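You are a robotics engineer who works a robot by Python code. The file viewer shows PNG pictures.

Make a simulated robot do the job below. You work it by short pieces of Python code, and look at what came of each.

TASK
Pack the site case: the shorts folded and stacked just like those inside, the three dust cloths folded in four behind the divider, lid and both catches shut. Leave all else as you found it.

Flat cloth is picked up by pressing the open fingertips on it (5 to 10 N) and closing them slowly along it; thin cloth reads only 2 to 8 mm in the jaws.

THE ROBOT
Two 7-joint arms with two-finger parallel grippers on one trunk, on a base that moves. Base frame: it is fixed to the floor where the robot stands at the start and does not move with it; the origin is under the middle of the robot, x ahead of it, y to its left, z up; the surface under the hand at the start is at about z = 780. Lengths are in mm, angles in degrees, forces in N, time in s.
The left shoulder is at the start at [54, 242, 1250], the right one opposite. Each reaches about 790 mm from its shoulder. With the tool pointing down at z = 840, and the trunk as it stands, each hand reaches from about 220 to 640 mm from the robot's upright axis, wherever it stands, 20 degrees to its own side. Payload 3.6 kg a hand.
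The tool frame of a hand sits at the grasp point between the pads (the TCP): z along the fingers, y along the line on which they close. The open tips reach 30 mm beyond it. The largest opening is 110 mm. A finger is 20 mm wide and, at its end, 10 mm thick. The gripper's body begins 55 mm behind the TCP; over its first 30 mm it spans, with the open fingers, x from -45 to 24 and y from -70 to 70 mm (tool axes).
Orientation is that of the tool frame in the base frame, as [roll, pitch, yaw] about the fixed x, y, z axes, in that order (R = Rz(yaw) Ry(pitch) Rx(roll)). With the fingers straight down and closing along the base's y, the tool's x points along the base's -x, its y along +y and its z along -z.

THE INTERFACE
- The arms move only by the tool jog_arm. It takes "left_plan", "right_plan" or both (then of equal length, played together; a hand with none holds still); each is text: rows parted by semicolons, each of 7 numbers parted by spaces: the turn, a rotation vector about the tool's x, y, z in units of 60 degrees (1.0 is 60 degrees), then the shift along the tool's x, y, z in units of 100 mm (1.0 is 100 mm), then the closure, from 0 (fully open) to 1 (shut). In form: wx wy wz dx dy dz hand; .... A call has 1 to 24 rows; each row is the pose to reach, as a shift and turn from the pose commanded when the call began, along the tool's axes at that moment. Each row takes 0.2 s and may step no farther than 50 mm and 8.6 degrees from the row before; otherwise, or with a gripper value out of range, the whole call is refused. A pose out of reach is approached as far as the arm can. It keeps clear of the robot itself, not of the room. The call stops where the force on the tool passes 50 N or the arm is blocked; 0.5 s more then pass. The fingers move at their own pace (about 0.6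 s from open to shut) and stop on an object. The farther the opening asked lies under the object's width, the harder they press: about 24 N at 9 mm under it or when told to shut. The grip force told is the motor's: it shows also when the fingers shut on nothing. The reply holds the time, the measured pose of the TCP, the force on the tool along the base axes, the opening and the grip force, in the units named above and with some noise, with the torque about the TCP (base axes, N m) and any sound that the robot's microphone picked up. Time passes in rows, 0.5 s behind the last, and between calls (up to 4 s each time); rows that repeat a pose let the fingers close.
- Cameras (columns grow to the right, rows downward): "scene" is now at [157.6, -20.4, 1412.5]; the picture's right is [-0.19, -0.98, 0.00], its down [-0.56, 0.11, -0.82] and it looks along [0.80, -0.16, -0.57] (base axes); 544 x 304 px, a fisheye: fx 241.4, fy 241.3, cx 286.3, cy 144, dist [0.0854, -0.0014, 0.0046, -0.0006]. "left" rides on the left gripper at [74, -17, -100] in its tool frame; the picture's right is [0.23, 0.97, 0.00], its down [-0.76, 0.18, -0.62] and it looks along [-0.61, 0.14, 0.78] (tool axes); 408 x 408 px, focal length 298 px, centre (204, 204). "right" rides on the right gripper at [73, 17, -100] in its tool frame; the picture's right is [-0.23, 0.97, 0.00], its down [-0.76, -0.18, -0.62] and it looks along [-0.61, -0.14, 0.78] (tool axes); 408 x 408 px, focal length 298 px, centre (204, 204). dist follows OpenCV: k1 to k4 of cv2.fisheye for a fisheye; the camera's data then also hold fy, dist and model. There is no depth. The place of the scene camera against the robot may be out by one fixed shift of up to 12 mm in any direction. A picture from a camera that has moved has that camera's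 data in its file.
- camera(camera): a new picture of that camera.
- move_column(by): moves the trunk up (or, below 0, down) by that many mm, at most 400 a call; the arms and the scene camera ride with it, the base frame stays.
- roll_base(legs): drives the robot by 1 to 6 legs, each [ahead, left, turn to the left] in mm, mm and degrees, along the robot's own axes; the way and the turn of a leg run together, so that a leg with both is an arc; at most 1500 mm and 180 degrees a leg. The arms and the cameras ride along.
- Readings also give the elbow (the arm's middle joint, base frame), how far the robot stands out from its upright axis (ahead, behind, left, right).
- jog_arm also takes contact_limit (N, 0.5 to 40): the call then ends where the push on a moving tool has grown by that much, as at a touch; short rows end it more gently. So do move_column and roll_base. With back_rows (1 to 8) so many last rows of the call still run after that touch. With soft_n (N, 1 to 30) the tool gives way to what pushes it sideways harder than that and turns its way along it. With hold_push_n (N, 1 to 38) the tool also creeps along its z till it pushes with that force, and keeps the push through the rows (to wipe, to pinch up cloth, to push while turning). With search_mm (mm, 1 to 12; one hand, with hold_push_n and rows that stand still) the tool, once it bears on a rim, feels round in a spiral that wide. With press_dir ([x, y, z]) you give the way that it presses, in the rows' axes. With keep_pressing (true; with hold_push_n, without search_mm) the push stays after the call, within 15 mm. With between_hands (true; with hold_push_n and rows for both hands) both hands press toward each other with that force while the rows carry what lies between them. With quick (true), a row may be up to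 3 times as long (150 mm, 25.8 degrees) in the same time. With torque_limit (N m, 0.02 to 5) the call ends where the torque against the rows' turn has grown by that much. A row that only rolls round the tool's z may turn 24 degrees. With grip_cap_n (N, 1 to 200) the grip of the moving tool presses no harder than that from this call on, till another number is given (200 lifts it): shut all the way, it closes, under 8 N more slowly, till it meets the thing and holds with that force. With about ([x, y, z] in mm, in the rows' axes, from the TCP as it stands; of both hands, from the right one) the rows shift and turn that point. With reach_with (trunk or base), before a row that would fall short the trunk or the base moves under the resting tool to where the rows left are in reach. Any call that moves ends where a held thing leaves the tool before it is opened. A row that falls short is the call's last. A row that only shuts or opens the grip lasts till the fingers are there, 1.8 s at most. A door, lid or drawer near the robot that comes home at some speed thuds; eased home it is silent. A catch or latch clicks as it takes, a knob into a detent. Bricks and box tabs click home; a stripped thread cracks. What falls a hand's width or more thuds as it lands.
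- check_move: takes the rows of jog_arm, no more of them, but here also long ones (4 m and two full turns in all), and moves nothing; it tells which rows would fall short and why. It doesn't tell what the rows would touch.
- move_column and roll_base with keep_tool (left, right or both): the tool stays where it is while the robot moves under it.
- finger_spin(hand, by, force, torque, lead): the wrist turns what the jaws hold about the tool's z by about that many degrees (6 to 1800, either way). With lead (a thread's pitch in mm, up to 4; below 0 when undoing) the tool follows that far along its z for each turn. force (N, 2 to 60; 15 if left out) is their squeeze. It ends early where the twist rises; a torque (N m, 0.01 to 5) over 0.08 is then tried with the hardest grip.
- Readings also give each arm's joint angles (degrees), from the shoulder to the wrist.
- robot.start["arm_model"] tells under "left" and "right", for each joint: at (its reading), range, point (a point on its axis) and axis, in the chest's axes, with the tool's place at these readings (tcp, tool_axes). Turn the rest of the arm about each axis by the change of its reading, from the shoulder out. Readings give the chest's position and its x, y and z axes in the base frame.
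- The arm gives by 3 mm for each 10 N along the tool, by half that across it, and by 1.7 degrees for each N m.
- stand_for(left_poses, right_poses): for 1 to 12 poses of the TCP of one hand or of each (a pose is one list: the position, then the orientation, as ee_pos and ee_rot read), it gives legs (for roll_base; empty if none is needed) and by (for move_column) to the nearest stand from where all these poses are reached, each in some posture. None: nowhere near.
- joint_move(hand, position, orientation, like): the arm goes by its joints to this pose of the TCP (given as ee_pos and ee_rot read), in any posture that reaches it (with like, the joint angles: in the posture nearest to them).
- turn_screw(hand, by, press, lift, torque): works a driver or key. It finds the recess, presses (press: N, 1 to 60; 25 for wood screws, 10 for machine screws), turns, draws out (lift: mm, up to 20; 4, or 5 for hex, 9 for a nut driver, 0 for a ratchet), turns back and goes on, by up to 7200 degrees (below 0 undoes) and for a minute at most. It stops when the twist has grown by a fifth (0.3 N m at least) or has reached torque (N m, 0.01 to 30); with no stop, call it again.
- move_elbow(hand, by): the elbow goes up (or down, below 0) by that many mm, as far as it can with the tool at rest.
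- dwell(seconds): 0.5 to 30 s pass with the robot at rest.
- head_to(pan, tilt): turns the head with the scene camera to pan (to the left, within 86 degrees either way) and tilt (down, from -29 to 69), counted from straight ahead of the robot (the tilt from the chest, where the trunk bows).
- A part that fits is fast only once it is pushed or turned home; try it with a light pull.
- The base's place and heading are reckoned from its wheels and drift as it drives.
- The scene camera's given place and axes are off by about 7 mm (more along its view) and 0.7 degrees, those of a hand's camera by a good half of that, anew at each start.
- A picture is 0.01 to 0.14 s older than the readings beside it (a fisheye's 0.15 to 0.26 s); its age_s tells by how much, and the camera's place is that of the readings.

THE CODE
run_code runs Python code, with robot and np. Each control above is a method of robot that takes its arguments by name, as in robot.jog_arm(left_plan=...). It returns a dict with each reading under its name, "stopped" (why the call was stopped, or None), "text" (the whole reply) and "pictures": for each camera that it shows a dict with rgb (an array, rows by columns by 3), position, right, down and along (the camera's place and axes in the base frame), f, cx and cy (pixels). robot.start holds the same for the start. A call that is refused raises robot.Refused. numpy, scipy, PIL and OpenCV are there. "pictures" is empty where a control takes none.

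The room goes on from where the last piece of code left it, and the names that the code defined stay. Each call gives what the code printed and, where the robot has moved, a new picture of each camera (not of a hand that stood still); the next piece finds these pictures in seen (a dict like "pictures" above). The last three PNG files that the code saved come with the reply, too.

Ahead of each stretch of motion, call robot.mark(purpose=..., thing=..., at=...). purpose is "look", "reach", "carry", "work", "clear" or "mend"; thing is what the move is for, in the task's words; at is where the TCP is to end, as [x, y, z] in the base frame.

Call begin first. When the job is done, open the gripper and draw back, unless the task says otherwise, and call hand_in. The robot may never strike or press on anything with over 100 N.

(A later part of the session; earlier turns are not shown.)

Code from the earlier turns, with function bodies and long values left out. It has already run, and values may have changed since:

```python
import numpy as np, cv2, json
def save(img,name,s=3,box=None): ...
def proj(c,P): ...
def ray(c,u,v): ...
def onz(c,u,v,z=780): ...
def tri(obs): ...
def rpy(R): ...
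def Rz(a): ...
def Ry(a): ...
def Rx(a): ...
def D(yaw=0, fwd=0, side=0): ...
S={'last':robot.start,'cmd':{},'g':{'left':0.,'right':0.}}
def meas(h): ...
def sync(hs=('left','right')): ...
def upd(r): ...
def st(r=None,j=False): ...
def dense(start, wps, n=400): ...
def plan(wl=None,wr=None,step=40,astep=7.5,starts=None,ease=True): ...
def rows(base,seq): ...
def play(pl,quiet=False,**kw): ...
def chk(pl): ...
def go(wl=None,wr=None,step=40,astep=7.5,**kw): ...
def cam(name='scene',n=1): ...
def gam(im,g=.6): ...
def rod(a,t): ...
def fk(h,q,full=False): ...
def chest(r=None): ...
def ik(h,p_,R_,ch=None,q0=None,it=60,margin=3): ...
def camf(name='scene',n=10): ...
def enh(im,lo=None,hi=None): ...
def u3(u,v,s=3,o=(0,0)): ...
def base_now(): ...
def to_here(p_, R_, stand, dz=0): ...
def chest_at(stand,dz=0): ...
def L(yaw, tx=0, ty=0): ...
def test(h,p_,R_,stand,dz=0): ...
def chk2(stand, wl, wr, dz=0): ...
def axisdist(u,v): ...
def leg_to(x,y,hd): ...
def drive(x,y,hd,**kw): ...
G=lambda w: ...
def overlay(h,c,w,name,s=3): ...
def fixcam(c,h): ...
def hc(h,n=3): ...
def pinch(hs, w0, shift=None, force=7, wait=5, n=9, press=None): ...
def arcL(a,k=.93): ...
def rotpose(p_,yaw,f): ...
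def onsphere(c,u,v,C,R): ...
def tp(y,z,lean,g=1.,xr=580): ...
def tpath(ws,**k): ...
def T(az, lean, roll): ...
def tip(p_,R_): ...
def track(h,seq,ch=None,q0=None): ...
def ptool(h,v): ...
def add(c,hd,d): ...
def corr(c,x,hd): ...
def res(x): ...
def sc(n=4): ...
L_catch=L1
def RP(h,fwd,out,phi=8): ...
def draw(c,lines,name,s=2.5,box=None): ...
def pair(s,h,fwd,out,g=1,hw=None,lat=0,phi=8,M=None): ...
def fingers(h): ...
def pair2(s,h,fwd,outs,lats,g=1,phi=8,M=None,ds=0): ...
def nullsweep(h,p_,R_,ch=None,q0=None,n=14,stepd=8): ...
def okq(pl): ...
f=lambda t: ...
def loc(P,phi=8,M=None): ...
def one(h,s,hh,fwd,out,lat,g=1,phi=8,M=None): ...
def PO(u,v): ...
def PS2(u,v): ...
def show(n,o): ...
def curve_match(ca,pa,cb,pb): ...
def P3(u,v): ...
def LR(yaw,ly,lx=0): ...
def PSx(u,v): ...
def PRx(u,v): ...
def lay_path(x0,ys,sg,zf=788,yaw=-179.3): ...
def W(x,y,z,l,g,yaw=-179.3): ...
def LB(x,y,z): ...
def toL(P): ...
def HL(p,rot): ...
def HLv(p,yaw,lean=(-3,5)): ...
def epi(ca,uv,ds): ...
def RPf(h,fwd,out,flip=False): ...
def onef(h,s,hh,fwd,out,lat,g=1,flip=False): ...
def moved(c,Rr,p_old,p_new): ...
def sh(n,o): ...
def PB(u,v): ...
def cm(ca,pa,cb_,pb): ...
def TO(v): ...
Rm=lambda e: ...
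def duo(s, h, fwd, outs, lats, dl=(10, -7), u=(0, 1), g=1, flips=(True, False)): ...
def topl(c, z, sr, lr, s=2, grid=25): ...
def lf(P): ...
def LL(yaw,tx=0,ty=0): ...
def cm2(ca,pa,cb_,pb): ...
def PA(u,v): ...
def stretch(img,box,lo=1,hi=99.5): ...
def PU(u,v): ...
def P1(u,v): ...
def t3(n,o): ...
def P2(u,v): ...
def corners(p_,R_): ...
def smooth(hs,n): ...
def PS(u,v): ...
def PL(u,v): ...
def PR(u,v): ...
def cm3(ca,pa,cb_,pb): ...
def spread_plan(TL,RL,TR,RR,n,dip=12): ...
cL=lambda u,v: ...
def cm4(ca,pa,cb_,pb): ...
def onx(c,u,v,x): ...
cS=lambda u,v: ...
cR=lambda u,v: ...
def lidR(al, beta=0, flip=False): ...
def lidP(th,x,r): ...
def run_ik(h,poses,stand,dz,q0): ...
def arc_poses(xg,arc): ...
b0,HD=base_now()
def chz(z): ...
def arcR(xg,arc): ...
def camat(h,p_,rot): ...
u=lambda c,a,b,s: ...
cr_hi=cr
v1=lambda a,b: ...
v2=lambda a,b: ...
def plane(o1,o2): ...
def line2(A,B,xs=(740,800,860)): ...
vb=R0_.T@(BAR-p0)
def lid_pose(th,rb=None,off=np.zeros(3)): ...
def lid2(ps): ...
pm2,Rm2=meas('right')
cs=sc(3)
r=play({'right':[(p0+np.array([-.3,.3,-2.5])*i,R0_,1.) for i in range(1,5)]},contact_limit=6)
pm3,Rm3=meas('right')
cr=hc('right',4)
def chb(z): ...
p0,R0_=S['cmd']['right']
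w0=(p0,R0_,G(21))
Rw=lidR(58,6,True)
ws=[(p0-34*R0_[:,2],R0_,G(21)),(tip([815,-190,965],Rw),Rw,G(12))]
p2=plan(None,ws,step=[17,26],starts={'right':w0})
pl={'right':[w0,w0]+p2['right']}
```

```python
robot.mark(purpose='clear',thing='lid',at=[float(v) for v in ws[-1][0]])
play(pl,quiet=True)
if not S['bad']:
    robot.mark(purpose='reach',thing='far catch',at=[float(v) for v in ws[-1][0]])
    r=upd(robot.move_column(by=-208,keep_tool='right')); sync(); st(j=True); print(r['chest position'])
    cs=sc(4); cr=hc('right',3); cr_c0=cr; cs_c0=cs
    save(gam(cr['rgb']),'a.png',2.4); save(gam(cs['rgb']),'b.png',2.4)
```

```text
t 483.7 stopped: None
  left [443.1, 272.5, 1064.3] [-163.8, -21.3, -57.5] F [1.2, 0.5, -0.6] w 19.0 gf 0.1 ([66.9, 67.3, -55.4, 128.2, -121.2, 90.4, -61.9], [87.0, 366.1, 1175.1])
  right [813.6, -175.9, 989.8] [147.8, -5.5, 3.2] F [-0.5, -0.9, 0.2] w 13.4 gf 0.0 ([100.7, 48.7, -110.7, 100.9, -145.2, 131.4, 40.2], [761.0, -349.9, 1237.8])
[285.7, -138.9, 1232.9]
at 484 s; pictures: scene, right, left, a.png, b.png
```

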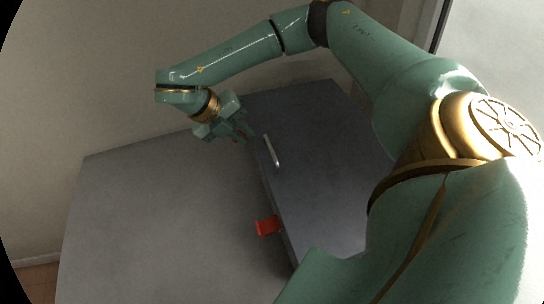

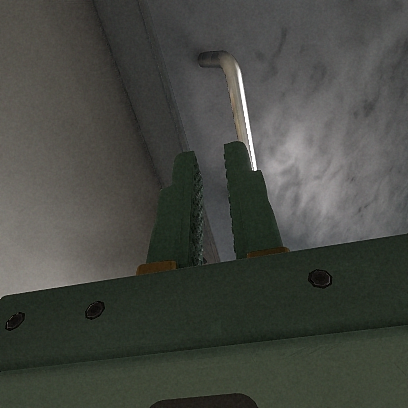

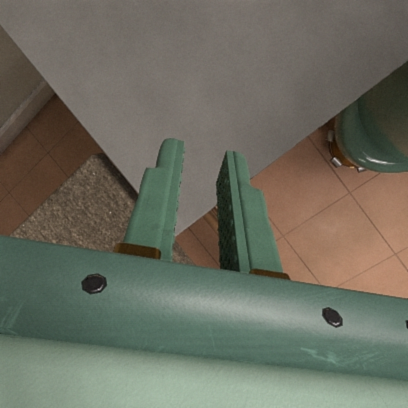

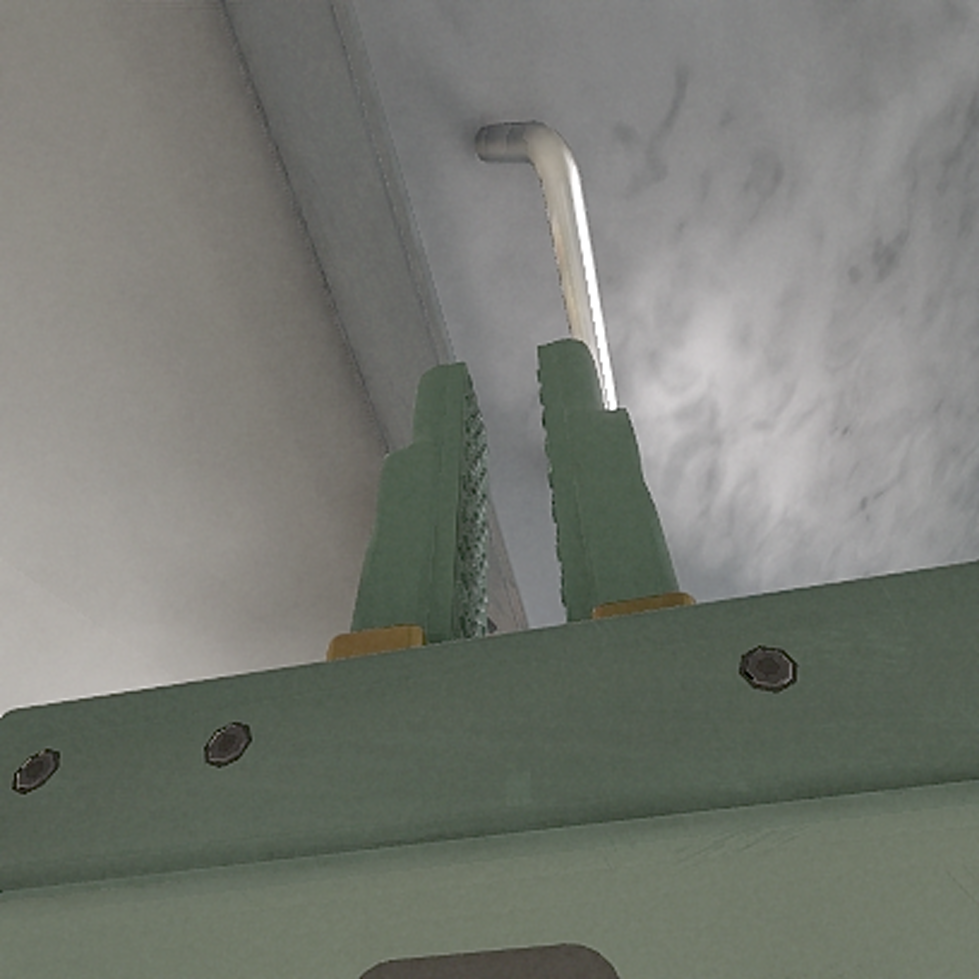

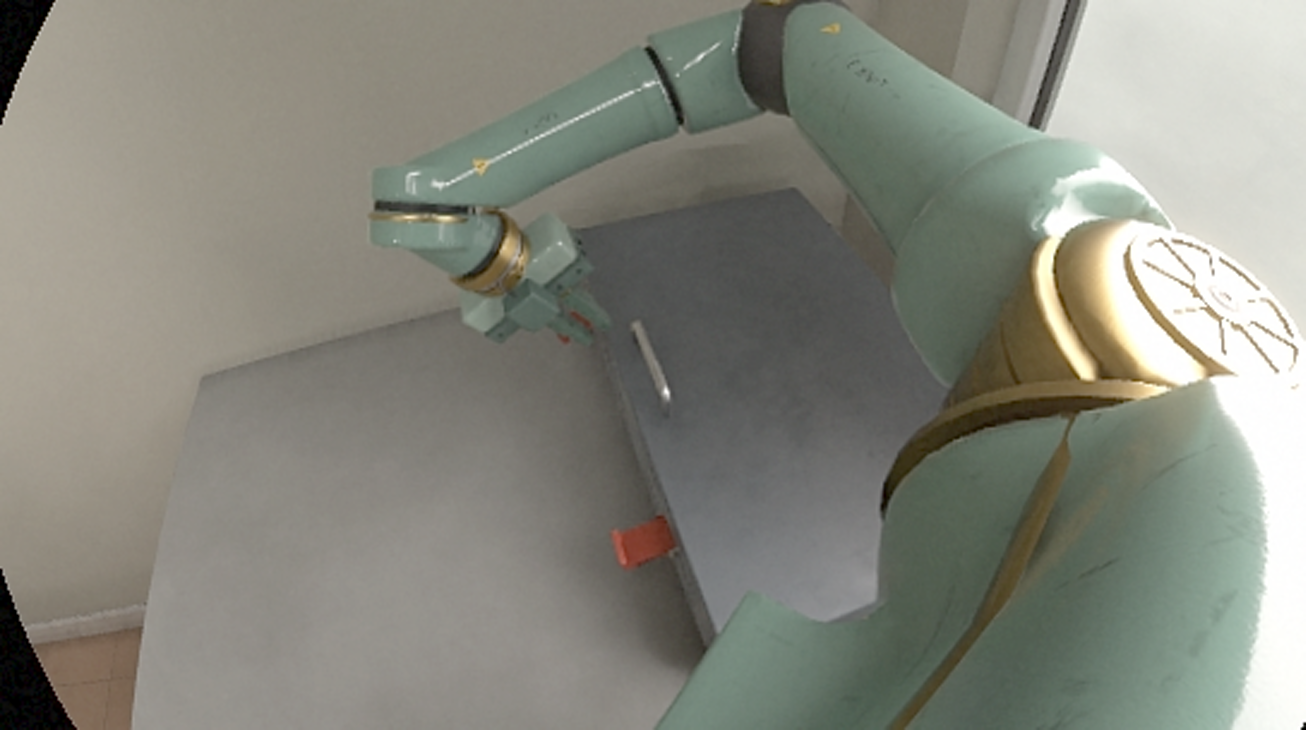

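```python
vh=lambda a,b:(cr_hi,60+(a+.5)/9-.5,25+(b+.5)/9-.5)
for z in (850,865): print(z,[onz(*vh(*q),z).round() for q in [(127,940),(203,1125),(180,925),(245,1108),(360,875),(433,1080)]])
Rk=lidR(46,20,True); w=(tip([945,-112,872],Rk),Rk,1.)
pl=plan(None,[(tip([880,-135,930],lidR(52,13,True)),lidR(52,13,True),G(4)),w],step=34); ok,t=okq(pl); print(ok,t,len(pl['right']))
if ok:
    robot.mark(purpose='reach',thing='far catch',at=[float(v) for v in w[0]])
    play(pl); st(j=True)
    cs=sc(6); cr=hc('right',4); cr_c1=cr; cs_c1=cs
    save(gam(cr['rgb']),'a.png',2.4); save(gam(cs['rgb']),'b.png',8,box=(180,90,300,190))
```

```text
850 [array([ 980., -145.,  850.]), array([ 944., -145.,  850.]), array([ 981., -156.,  850.]), array([ 945., -155.,  850.]), array([ 982., -192.,  850.]), array([ 942., -192.,  850.])]
865 [array([ 981., -151.,  865.]), array([ 946., -151.,  865.]), array([ 982., -162.,  865.]), array([ 947., -160.,  865.]), array([ 983., -197.,  865.]), array([ 944., -196.,  865.])]
True every row is in reach 7
t 485.8 stopped: None
  left [443.5, 272.8, 1064.2] [-163.9, -21.3, -57.5] F [1.2, 0.9, -0.5] w 19.0 gf 0.1 
  right [934.0, -91.7, 891.8] [134.3, -14.1, 14.4] F [-0.6, -0.7, 0.2] w 0.0 gf 18.9 
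t 485.8 stopped: None
  left [443.5, 272.8, 1064.2] [-163.9, -21.3, -57.5] F [1.2, 0.9, -0.5] w 19.0 gf 0.1 ([67.0, 67.3, -55.4, 128.2, -121.1, 90.5, -61.9], [87.0, 366.1, 1175.1])
  right [934.0, -91.7, 891.8] [134.3, -14.1, 14.4] F [-0.6, -0.7, 0.2] w 0.0 gf 18.9 ([84.2, 14.9, -118.2, 39.4, -146.9, 111.5, 25.7], [719.0, -179.1, 1152.1])
at 486 s; pictures: scene, right, a.png, b.png
```

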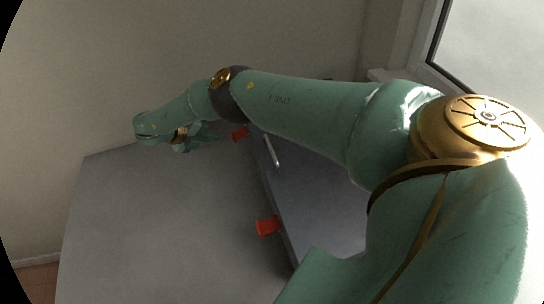

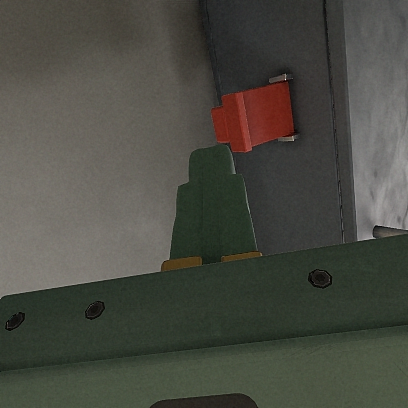

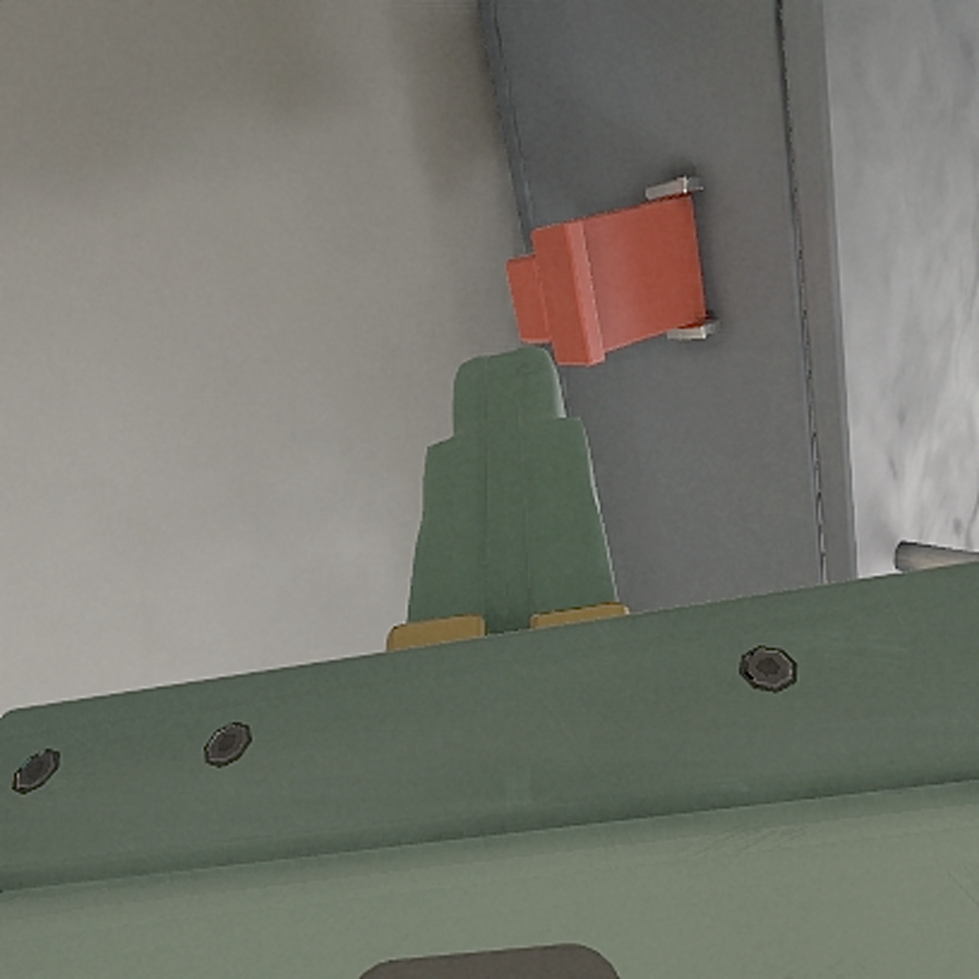

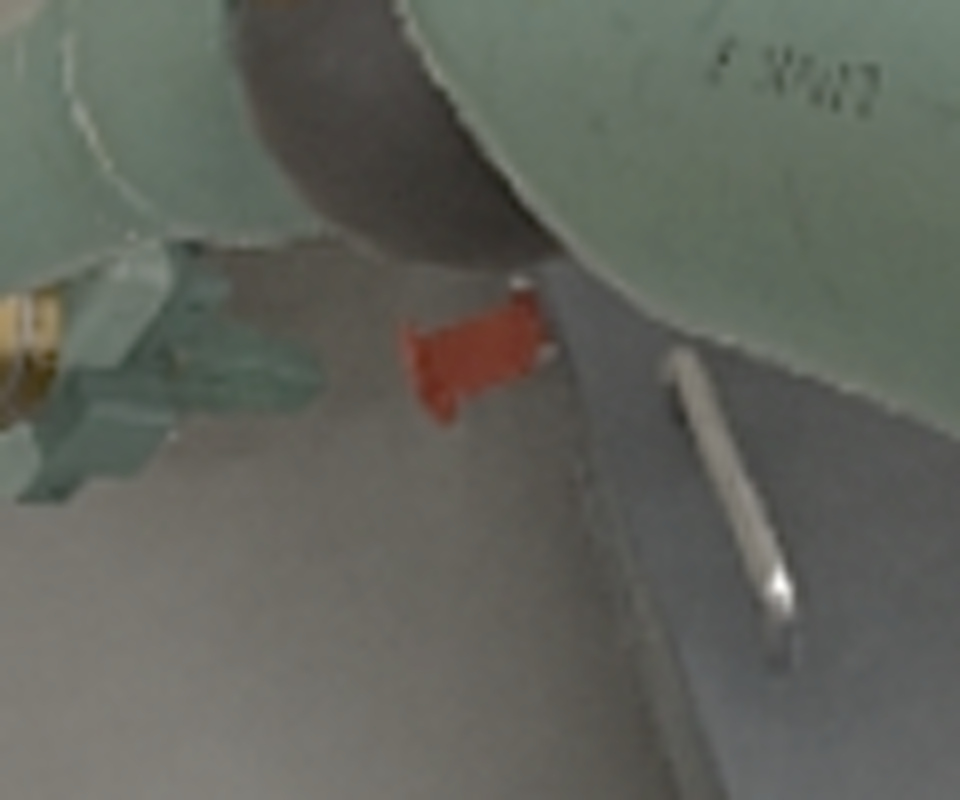

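```python
save(gam(cr['rgb']),'a.png',9,box=(200,60,310,165))
L_=L_catch; save(gam(L_['rgb']),'b.png',14,box=(95,0,155,55))
```

```text
at 486 s; pictures: a.png, b.png
```

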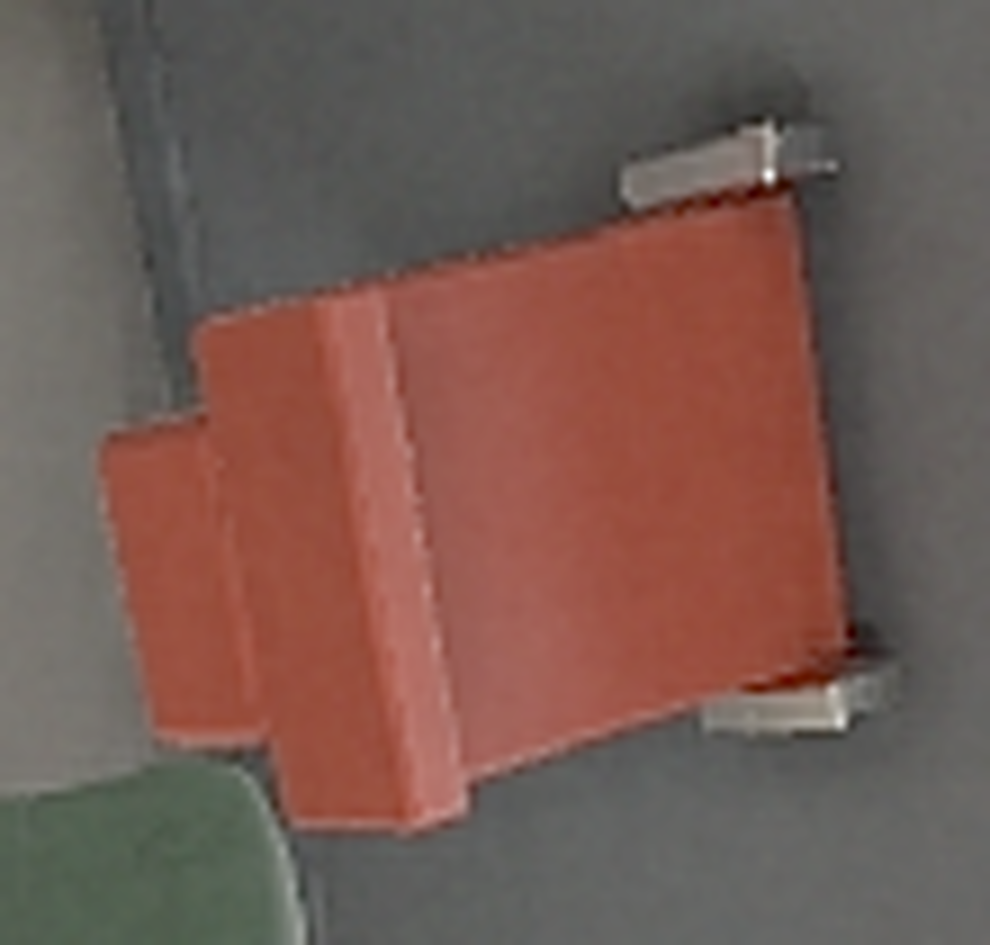

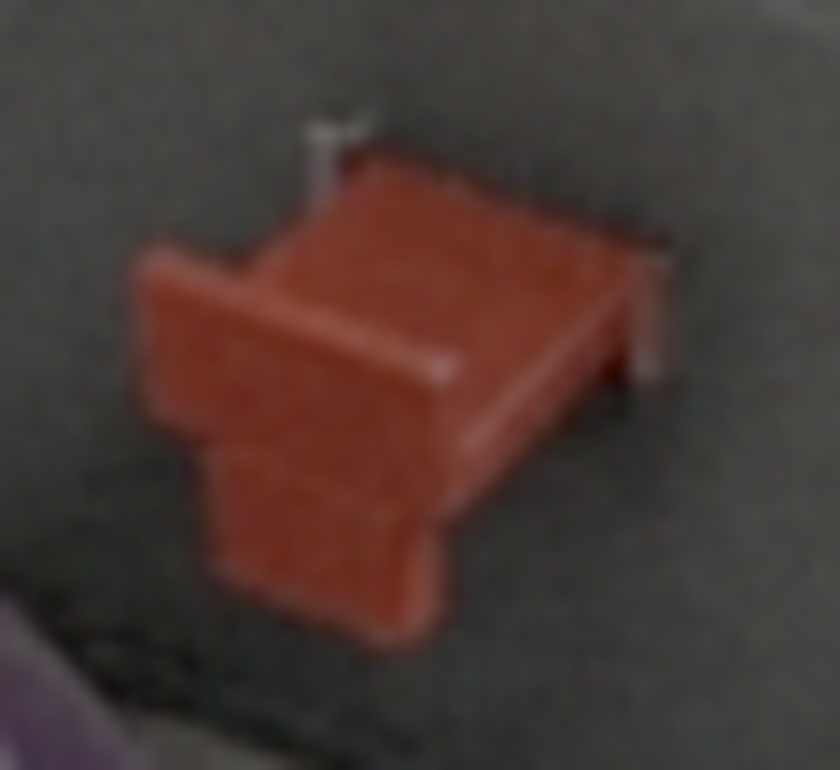

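```python
vc=lambda a,b:(cr_c1,200+(a+.5)/9-.5,60+(b+.5)/9-.5)
def ony(c,u_,v_,y):
    r=ray(c,u_,v_); o=np.asarray(c['position']); return o+r*(y-o[1])/r[1]
print('cam',np.round(cr_c1['position']))
print('lip outer top far',tri([vc(318,298),vh(127,940)])); print('lip outer top near',tri([vc(408,832),vh(203,1125)]))
print('lug far',tri([vc(768,150),vh(357,873)])); print('lug near',tri([vc(842,708),vh(433,1080)]))
# lid edge from the two latest views
e1=lambda a,b:u(cr_c0,a,b,2.4); e2=lambda a,b:u(cr_c1,a,b,2.4)
print('lid top edge',line2((e1(352,0),e1(455,360)),(e2(823,0),e2(857,570)),(850,950)))
print('seam',line2((e1(329,0),e1(440,360)),(e2(778,0),e2(823,575)),(850,950)))
print('foot',line2((e1(222,0),e1(387,450)),(e2(478,0),e2(525,225)),(850,950)))
for yy in (-150,-153,-156): print(yy,'lip top',ony(*vc(360,560),yy).round(1),'plate bottom',ony(*vc(240,570),yy).round(1),'tab end',ony(*vc(128,590),yy).round(1),ony(*vc(100,440),yy).round(1),ony(*vc(157,735),yy).round(1))
for yy in (-196,-199,-202): print(yy,'lug top',ony(*vc(768,150),yy).round(1),'lug bottom',ony(*vc(622,185),yy).round(1),'near',ony(*vc(842,708),yy).round(1),ony(*vc(703,715),yy).round(1))
```

```text
cam [971. -19. 988.]
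lip outer top far (array([ 978.45240133, -148.60326071,  858.46482615]), [array([-1.1, -4.4]), array([0.7, 1.4])])
lip outer top near (array([ 943.1245921 , -148.59585232,  858.40013457]), [array([-0.7, -2.7]), array([0.3, 1. ])])
lug far (array([ 981.35649519, -194.7330255 ,  859.83278418]), [array([-0.5, -2.6]), array([0.4, 1. ])])
lug near (array([ 941.24984366, -194.7628053 ,  860.28183528]), [array([-0.6, -2.9]), array([0.3, 1.2])])
lid top edge [array([ 850. , -211.3,  891.9]), array([ 950. , -210.7,  892.5])]
seam [array([ 850. , -209.8,  882.1]), array([ 950. , -208. ,  883.1])]
foot [array([ 850. , -208.4,  782.8]), array([ 950. , -208.8,  779.3])]
-150 lip top [ 959.4 -150.   857.1] plate bottom [ 959.9 -150.   845.4] tab end [ 959.7 -150.   833.2] [ 970.3 -150.   833.4] [ 949.  -150.   833.2]
-153 lip top [ 959.2 -153.   854.1] plate bottom [ 959.7 -153.   842.1] tab end [ 959.4 -153.   829.6] [ 970.3 -153.   829.8] [ 948.5 -153.   829.6]
-156 lip top [ 958.9 -156.   851.1] plate bottom [ 959.4 -156.   838.9] tab end [ 959.2 -156.   826.1] [ 970.3 -156.   826.3] [ 948.  -156.   826.1]
-196 lug top [ 979.8 -196.   859.1] lug bottom [ 980.1 -196.   845.6] near [ 939.  -196.   859.6] [ 939.2 -196.   846.4]
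-199 lug top [ 979.9 -199.   856.9] lug bottom [ 980.2 -199.   843.1] near [ 938.4 -199.   857.4] [ 938.7 -199.   843.9]
-202 lug top [ 980.1 -202.   854.7] lug bottom [ 980.4 -202.   840.7] near [ 937.9 -202.   855.3] [ 938.1 -202.   841.5]
at 486 s; pictures: none, as the robot has not moved
```

```python
def catch_pose(xc,piv,ph,al,be,gap=0,dep=13,flip=True,rad=53.5):
    R_=lidR(al,be,flip); n=np.array([0,-np.sin(np.radians(al)),np.cos(np.radians(al))])
    c=np.array([xc,piv[0]+rad*np.cos(np.radians(ph)),piv[1]+rad*np.sin(np.radians(ph))])
    return (tip(c-(10+gap)*n+dep*R_[:,2],R_),R_,1.)
PV=(-204.,850.); XC=959.5
ws=[catch_pose(XC,PV,-23,46,34,9,-12),catch_pose(XC,PV,-23,45,35,5,13)]
sw=[catch_pose(XC,PV,ph,al,be) for ph,al,be in [(-20,45,35),(-8,47,34),(5,51,32),(18,57,29),(31,64,26),(43,72,23),(54,80,20)]]
pl=plan(None,ws,step=[26,14]); print(okq({'right':pl['right']+sw}),len(pl['right']))
for p_,R_,g in (pl['right']+sw)[::2]:
    print((p_+30*R_[:,2]).round(),'low',min([(p_+R_@np.array([x,y,30]))[2] for x in(-10,10) for y in(-10,10)]).round(),min([(p_+R_@np.array([x,y,z]))[2] for x in(-45,24) for y in(-70,70) for z in(-55,-85)]).round())
```

```text
(True, 'every row is in reach') 6
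[ 946. -117.  859.] low 849.0 854.0
[ 952. -133.  825.] low 814.0 810.0
[ 963. -148.  812.] low 801.0 794.0
[ 967. -154.  817.] low 806.0 799.0
[ 966. -150.  840.] low 829.0 833.0
[ 965. -154.  863.] low 854.0 883.0
[ 964. -165.  880.] low 874.0 931.0
at 486 s; pictures: scene
```

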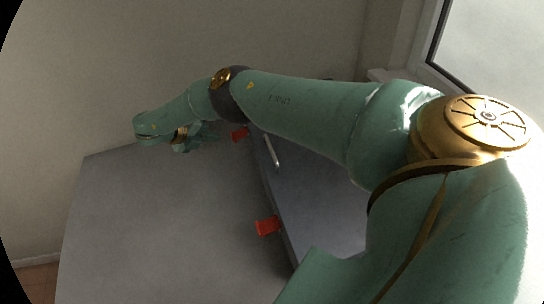

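```python
robot.mark(purpose='reach',thing='far catch',at=[float(v) for v in ws[-1][0]])
play(pl,quiet=True)
if not S['bad']:
    print(S['last']['right_ft_force'])
    robot.mark(purpose='work',thing='far catch',at=[float(v) for v in sw[-1][0]])
    r=play({'right':sw},contact_limit=10); st(j=True); print('tip',ptool('right',[0,0,30]).round(1))
    cs=sc(6); cr=hc('right',3); cr_c2=cr; cs_c2=cs
    save(gam(cr['rgb']),'a.png',2.4); save(gam(cs['rgb']),'b.png',8,box=(180,90,300,190))
```

```text
[-0.7, -0.9, 0.2]
!! right off by 56.4 31.5
t 489.5 stopped: stopped in row 4 (right hand): the force on the tool changed by as much as was asked; the commanded pose now lies on the row's line, as far along as the tool got
  left [443.7, 272.6, 1064.1] [-163.9, -21.3, -57.6] F [1.2, 0.7, -0.8] w 19.0 gf 0.2 
  right [949.6, -130.6, 859.3] [136.3, -24.3, 22.1] F [-0.9, -0.6, 0.1] w 0.0 gf 18.7 
t 489.5 stopped: stopped in row 4 (right hand): the force on the tool changed by as much as was asked; the commanded pose now lies on the row's line, as far along as the tool got
  left [443.7, 272.6, 1064.1] [-163.9, -21.3, -57.6] F [1.2, 0.7, -0.8] w 19.0 gf 0.2 ([66.9, 67.3, -55.4, 128.1, -121.2, 90.4, -61.9], [88.0, 366.0, 1175.0])
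  right [949.6, -130.6, 859.3] [136.3, -24.3, 22.1] F [-0.9, -0.6, 0.1] w 0.0 gf 18.7 ([84.2, 26.8, -121.4, 59.8, -153.7, 98.2, 46.4], [742.9, -239.8, 1154.9])
tip [ 965.7 -146.4  839.5]
at 489 s; pictures: scene, right, a.png, b.png
```

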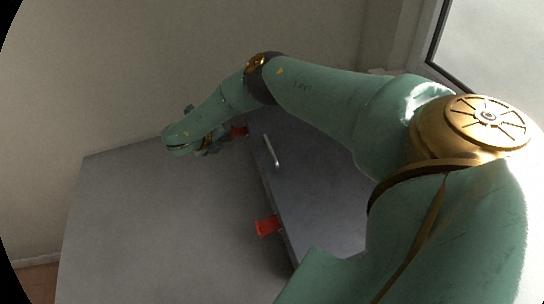

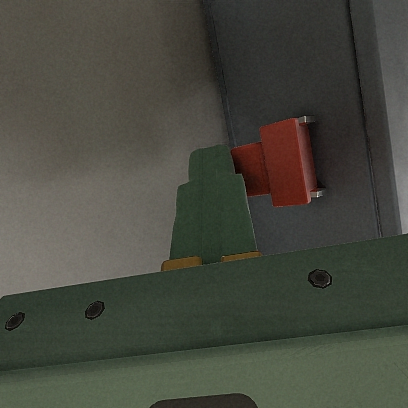

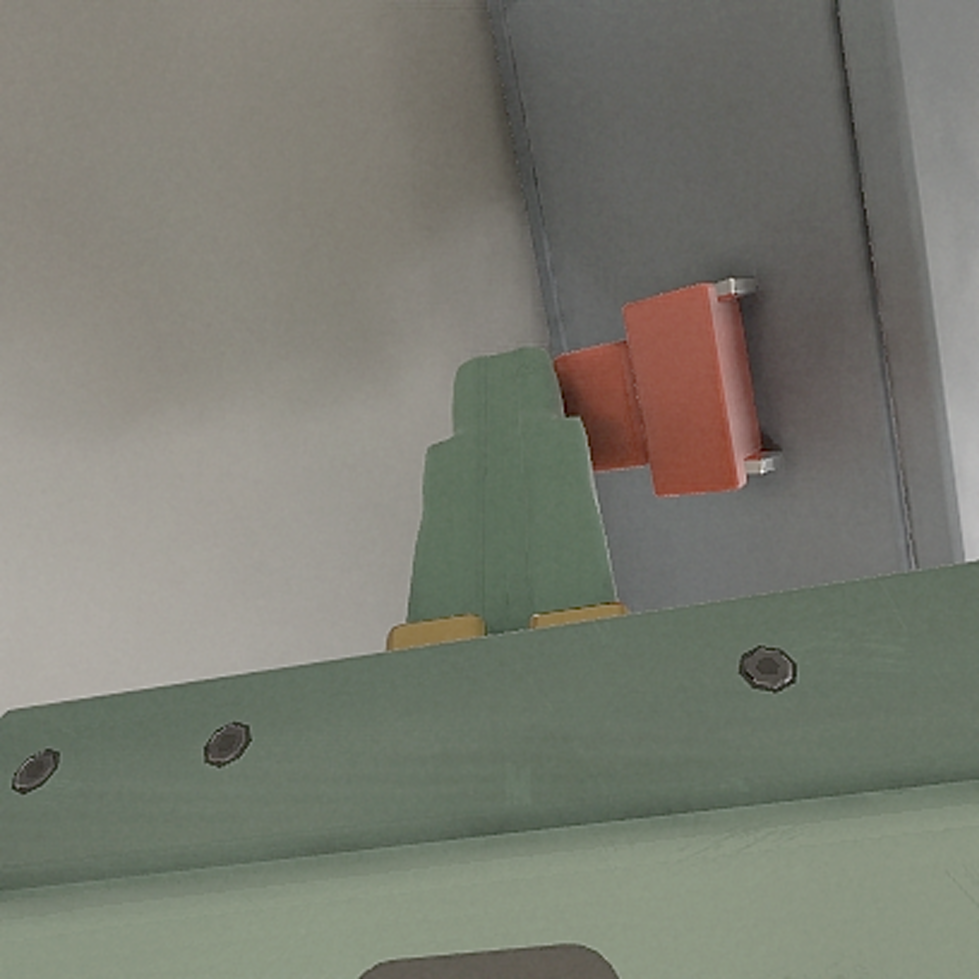

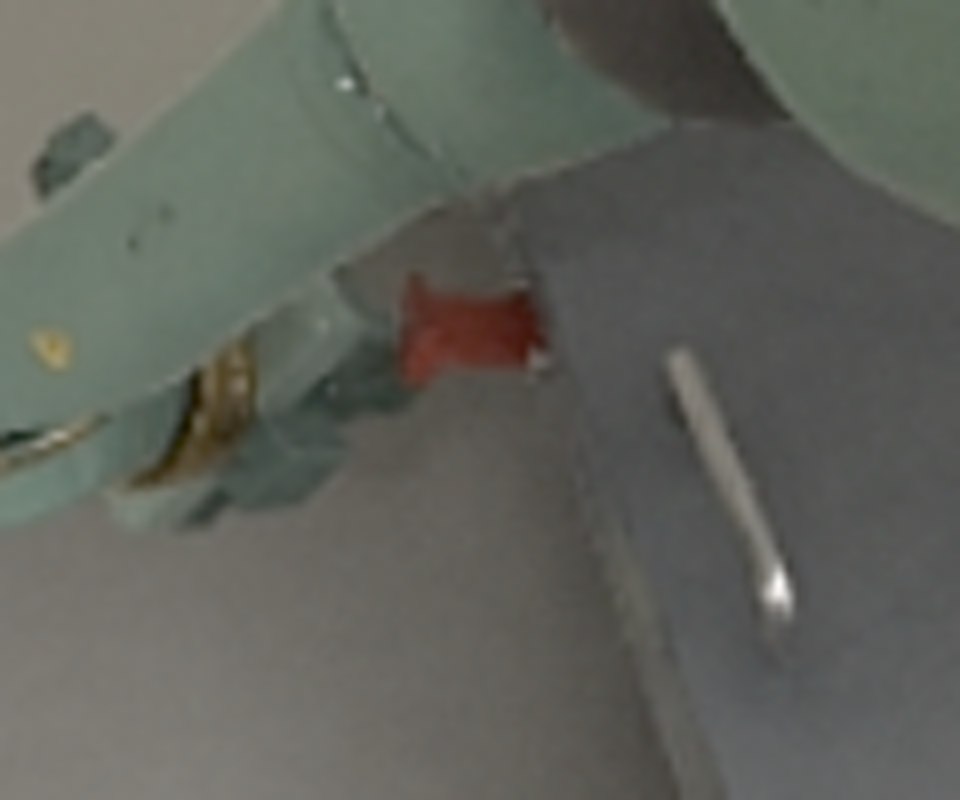

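```python
pm,Rm0=meas('right'); n=Rm0[:,1]*np.sign(Rm0[2,1]); f0=pm+10*n
r_=ray(*u(cr,556,358,2.4)); o=np.array(cr['position']); Pt=o+r_*((f0-o)@n)/(r_@n); print('tab far corner',Pt.round(1),'tool',(Rm0.T@(Pt-pm)).round(1),'rad',np.hypot(Pt[1]-PV[0],Pt[2]-PV[1]),np.degrees(np.arctan2(Pt[2]-PV[1],Pt[1]-PV[0])))
w2=lambda a,b:u(cr,a,b,2.4)
print('lug far',tri([w2(735,286),vc(768,150)]),'lug near',tri([w2(760,465),vc(842,708)]))
print('lid top edge',line2((e1(352,0),e1(455,360)),(w2(892,0),w2(965,560)),(850,950)))
print('foot',line2((e1(222,0),e1(387,450)),(w2(485,0),w2(550,340)),(850,950)))
save(gam(cr['rgb']),'a.png',9,box=(215,105,335,215))
```

```text
tab far corner [ 974.1 -178.3  816. ] tool [-13.5  10.   66.8] rad 42.61575052978191 -52.895629167768384
lug far (array([ 980.50148693, -201.5524475 ,  855.29745406]), [array([-0.3,  0.9]), array([ 0.3, -0.8])]) lug near (array([ 939.39721395, -197.93294941,  858.07518285]), [array([0.4, 1.4]), array([-0.3, -1.1])])
lid top edge [array([ 850. , -211. ,  892.7]), array([ 950. , -210.7,  892.3])]
foot [array([ 850. , -210.1,  776.2]), array([ 950. , -210.2,  773.7])]
at 489 s; pictures: a.png
```

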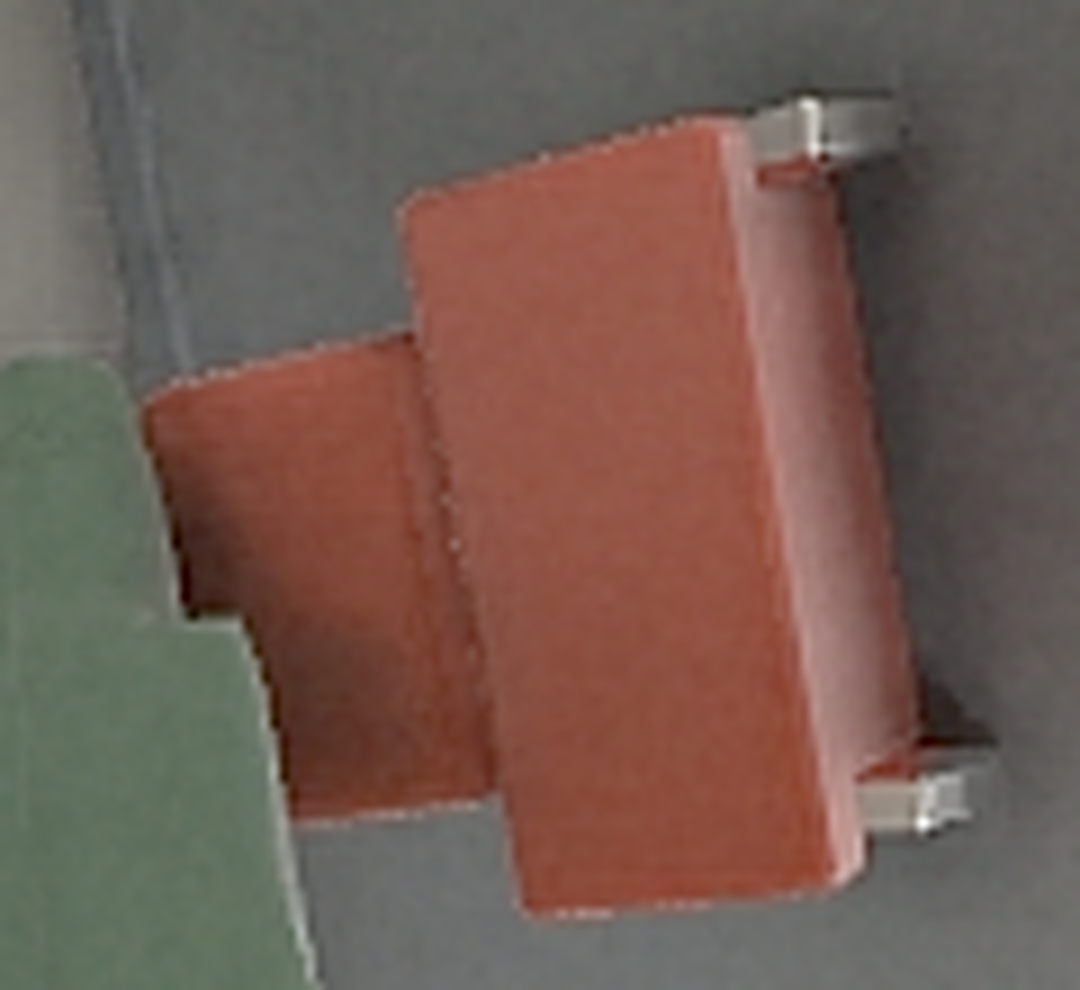

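```python
def bywidth(o1,o2,wd):
    a,b=ray(*o1),ray(*o2); t,res,_,_=np.linalg.lstsq(np.c_[a,-b],wd*np.array([1,.012,0]),rcond=None); o=np.array(o1[0]['position'])
    return (o+(a*t[0]+b*t[1])/2).round(1),np.sqrt(res).round(1)
w3=lambda a,b:(cr,215+(a+.5)/9-.5,105+(b+.5)/9-.5)
for wd in (35,36):
    print(wd,'now: lip',bywidth(w3(720,116),w3(835,890),wd),'bottom',bywidth(w3(398,203),w3(520,915),wd),'lugs',bywidth(w3(812,128),w3(928,808),wd+5.5))
    print('   before: lip',bywidth(vc(318,298),vc(408,832),wd),'bottom',bywidth(vc(195,325),vc(288,828),wd),'tab',bywidth(vc(98,438),vc(157,737),wd*.61),'lugs',bywidth(vc(768,150),vc(842,708),wd+5.5))
print('finger face pts',[(pm+Rm0@np.array([0,0,z])+10*n).round(1) for z in (30,17,8)])
```

```text
35 now: lip (array([ 959.4, -160.9,  882.6]), array([0.5])) bottom (array([ 959.5, -155.4,  867.6]), array([0.1])) lugs (array([ 960.1, -196.2,  859.6]), array([0.4]))
   before: lip (array([ 958.5, -150.3,  857. ]), array([0.4])) bottom (array([ 958.9, -151.4,  843.9]), array([0.4])) tab (array([ 959.8, -148.3,  835.2]), array([0.2])) lugs (array([ 959.5, -194.5,  860.4]), array([0.2]))
36 now: lip (array([ 959.4, -163.6,  880.2]), array([0.5])) bottom (array([ 959.5, -158. ,  864.8]), array([0.1])) lugs (array([ 960.1, -199.5,  856.9]), array([0.4]))
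   before: lip (array([ 958.2, -154. ,  853.2]), array([0.4])) bottom (array([ 958.5, -155.2,  839.8]), array([0.4])) tab (array([ 959.5, -152. ,  830.8]), array([0.2])) lugs (array([ 959.2, -198.8,  857.3]), array([0.2]))
finger face pts [array([ 965.8, -154.2,  845.8]), array([ 958.8, -147.3,  854.4]), array([ 954. , -142.6,  860.3])]
at 489 s; pictures: none, as the robot has not moved
```

```python
sw=[catch_pose(XC,PV,ph,al,be,1,9) for ph,al,be in [(14,55,29),(25,61,26),(36,68,23),(46,75,20),(55,82,17)]]
print(okq({'right':sw}))
r=play({'right':sw},contact_limit=14); st(j=True); print('tip',ptool('right',[0,0,30]).round(1))
cs=sc(6); cr=hc('right',3); cr_c3=cr
save(gam(cr['rgb']),'a.png',2.4); save(gam(cs['rgb']),'b.png',8,box=(180,90,300,190))
```

```text
(True, 'every row is in reach')
t 492.4 stopped: None
  left [443.2, 273.0, 1064.1] [-163.9, -21.3, -57.5] F [1.1, 0.8, -0.7] w 19.0 gf 0.1 
  right [953.0, -157.4, 913.2] [171.9, -16.9, 2.6] F [-1.5, 1.9, 2.2] w 0.0 gf 18.6 
t 492.4 stopped: None
  left [443.2, 273.0, 1064.1] [-163.9, -21.3, -57.5] F [1.1, 0.8, -0.7] w 19.0 gf 0.1 ([66.9, 67.3, -55.4, 128.1, -121.1, 90.4, -61.9], [87.1, 366.1, 1174.9])
  right [953.0, -157.4, 913.2] [171.9, -16.9, 2.6] F [-1.5, 1.9, 2.2] w 0.0 gf 18.6 ([87.3, 51.6, -101.9, 78.0, -135.7, 84.0, 45.9], [756.1, -367.0, 1191.0])
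tip [ 961.8 -161.2  884.8]
at 492 s; pictures: scene, right, a.png, b.png
```

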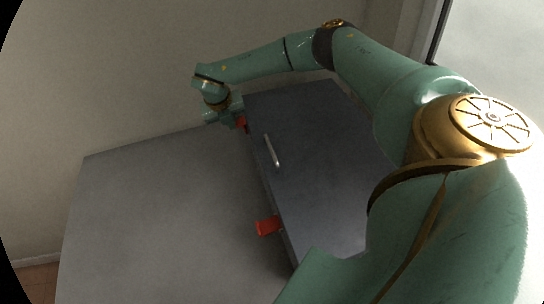

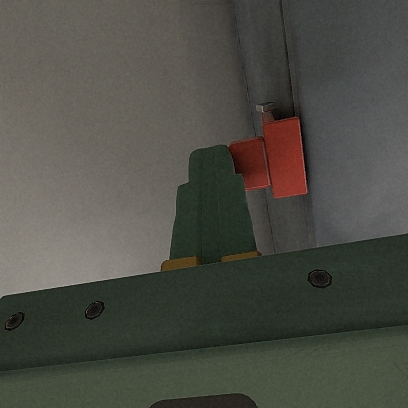

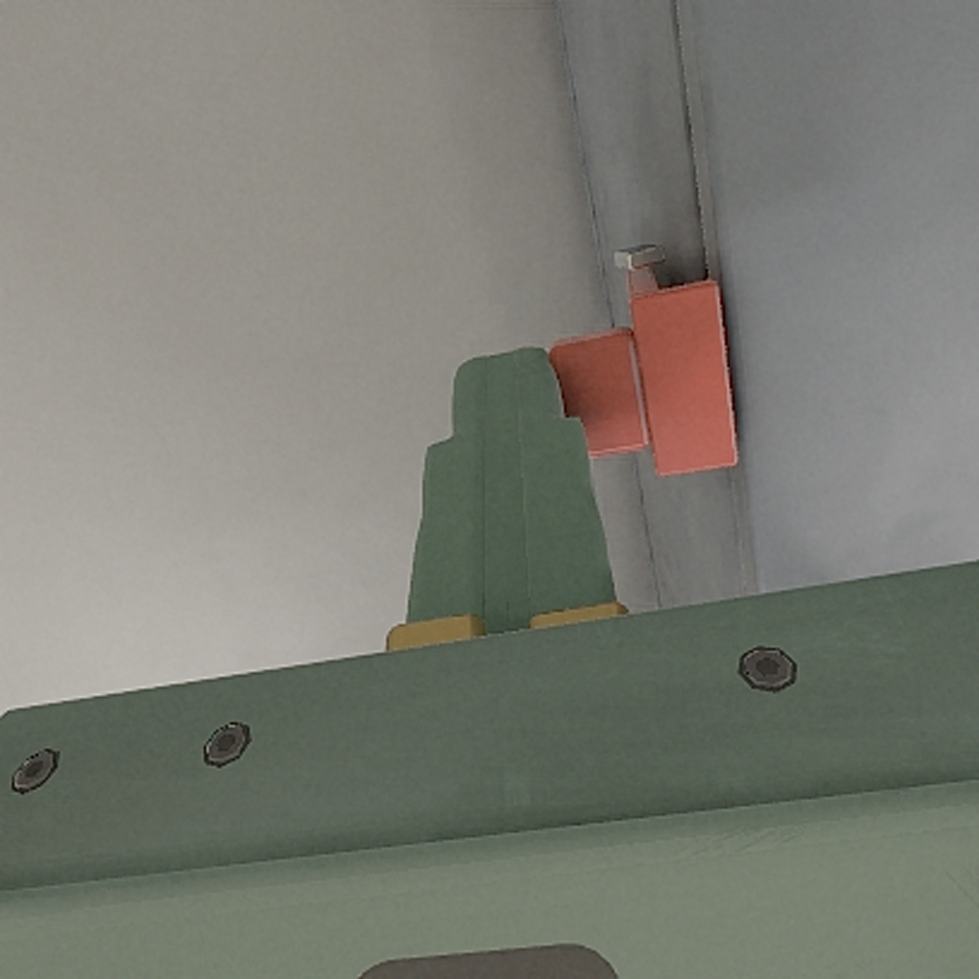

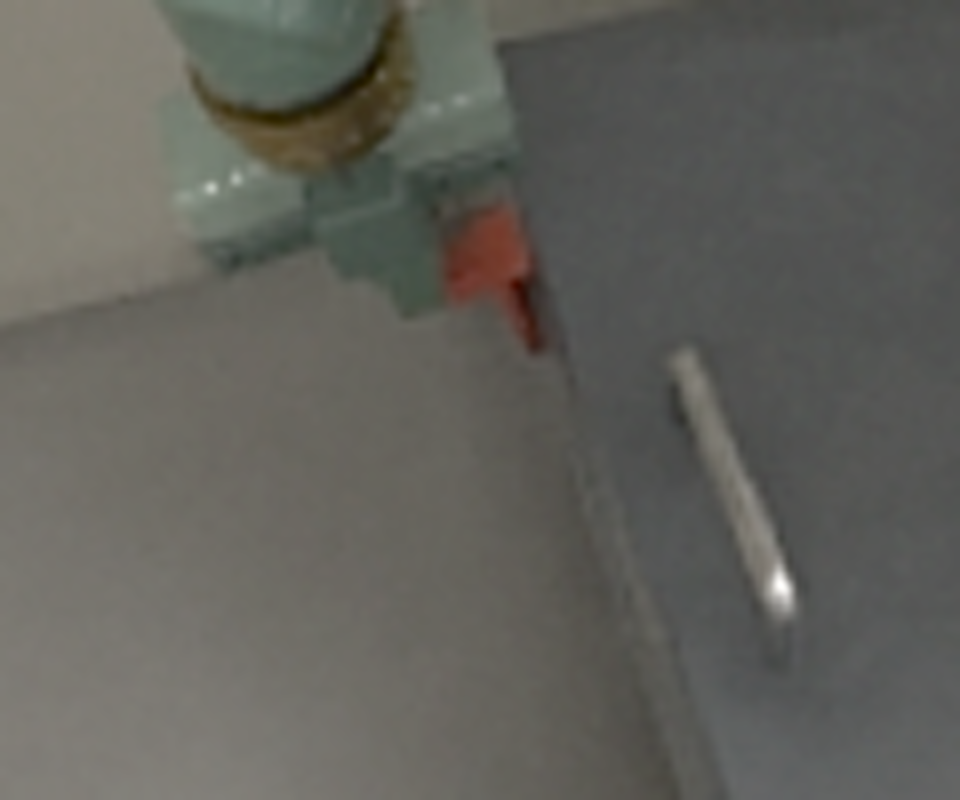

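```python
w4=lambda a,b:u(cr,a,b,2.4)
print('lip',bywidth(w4(720,280),w4(737,465),36),'bottom',bywidth(w4(631,297),w4(656,476),36))
sw=[catch_pose(XC,PV,ph,al,15,0,9) for ph,al in [(59,84),(63,86),(67,88),(71,90),(75,90),(79,90)]]
print(okq({'right':sw}))
r=play({'right':sw},contact_limit=20); print('tip',ptool('right',[0,0,30]).round(1)); print(r['text'][:700])
cs=sc(6); cr=hc('right',3); cr_c4=cr
save(gam(cr['rgb']),'a.png',2.4); save(gam(cs['rgb']),'b.png',8,box=(180,90,300,190))
```

```text
lip (array([ 959.5, -201.8,  900.6]), array([0.8])) bottom (array([ 959.6, -186.4,  897. ]), array([0.6]))
(True, 'every row is in reach')
!! right off by 8.6 1.5
t 494.0 stopped: None
  left [444.4, 274.5, 1063.6] [-164.0, -21.3, -57.5] F [1.2, 0.8, -0.7] w 19.0 gf 0.1 
  right [955.3, -175.4, 921.2] [-178.7, -15.1, 0.4] F [4.8, 15.7, -5.8] w 0.0 gf 18.6 
  > heard click
tip [ 963.1 -174.7  892.2]
time_s: 494.0
left_ee_pos: [444.4, 274.5, 1063.6]
left_ee_rot: [-164.0, -21.3, -57.5]
left_ft_force: [1.2, 0.8, -0.7]
left_moment: [-0.1, 0.11, -0.05]
left_gripper_width: 19.0
left_grip_force: 0.1
left_joint angles: [67.0, 67.3, -55.4, 128.1, -121.1, 90.4, -61.9]
left_elbow: [87.1, 366.1, 1174.9]
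right_ee_pos: [955.3, -175.4, 921.2]
right_ee_rot: [-178.7, -15.1, 0.4]
right_ft_force: [4.8, 15.7, -5.8]
right_moment: [0.54, -0.14, 0.18]
right_gripper_width: 0.0
right_grip_force: 18.6
right_joint angles: [85.0, 59.5, -96.7, 82.1, -128.9, 76.6, 44.1]
right_elbow: [747.2, -409.0, 1192.1]
right joints allow a turn about the tool's z of: [150.0, -220.0]
trunk travel left (down, up): [-346.0, 417.0]
at 494 s; pictures: scene, right, a.png, b.png
```

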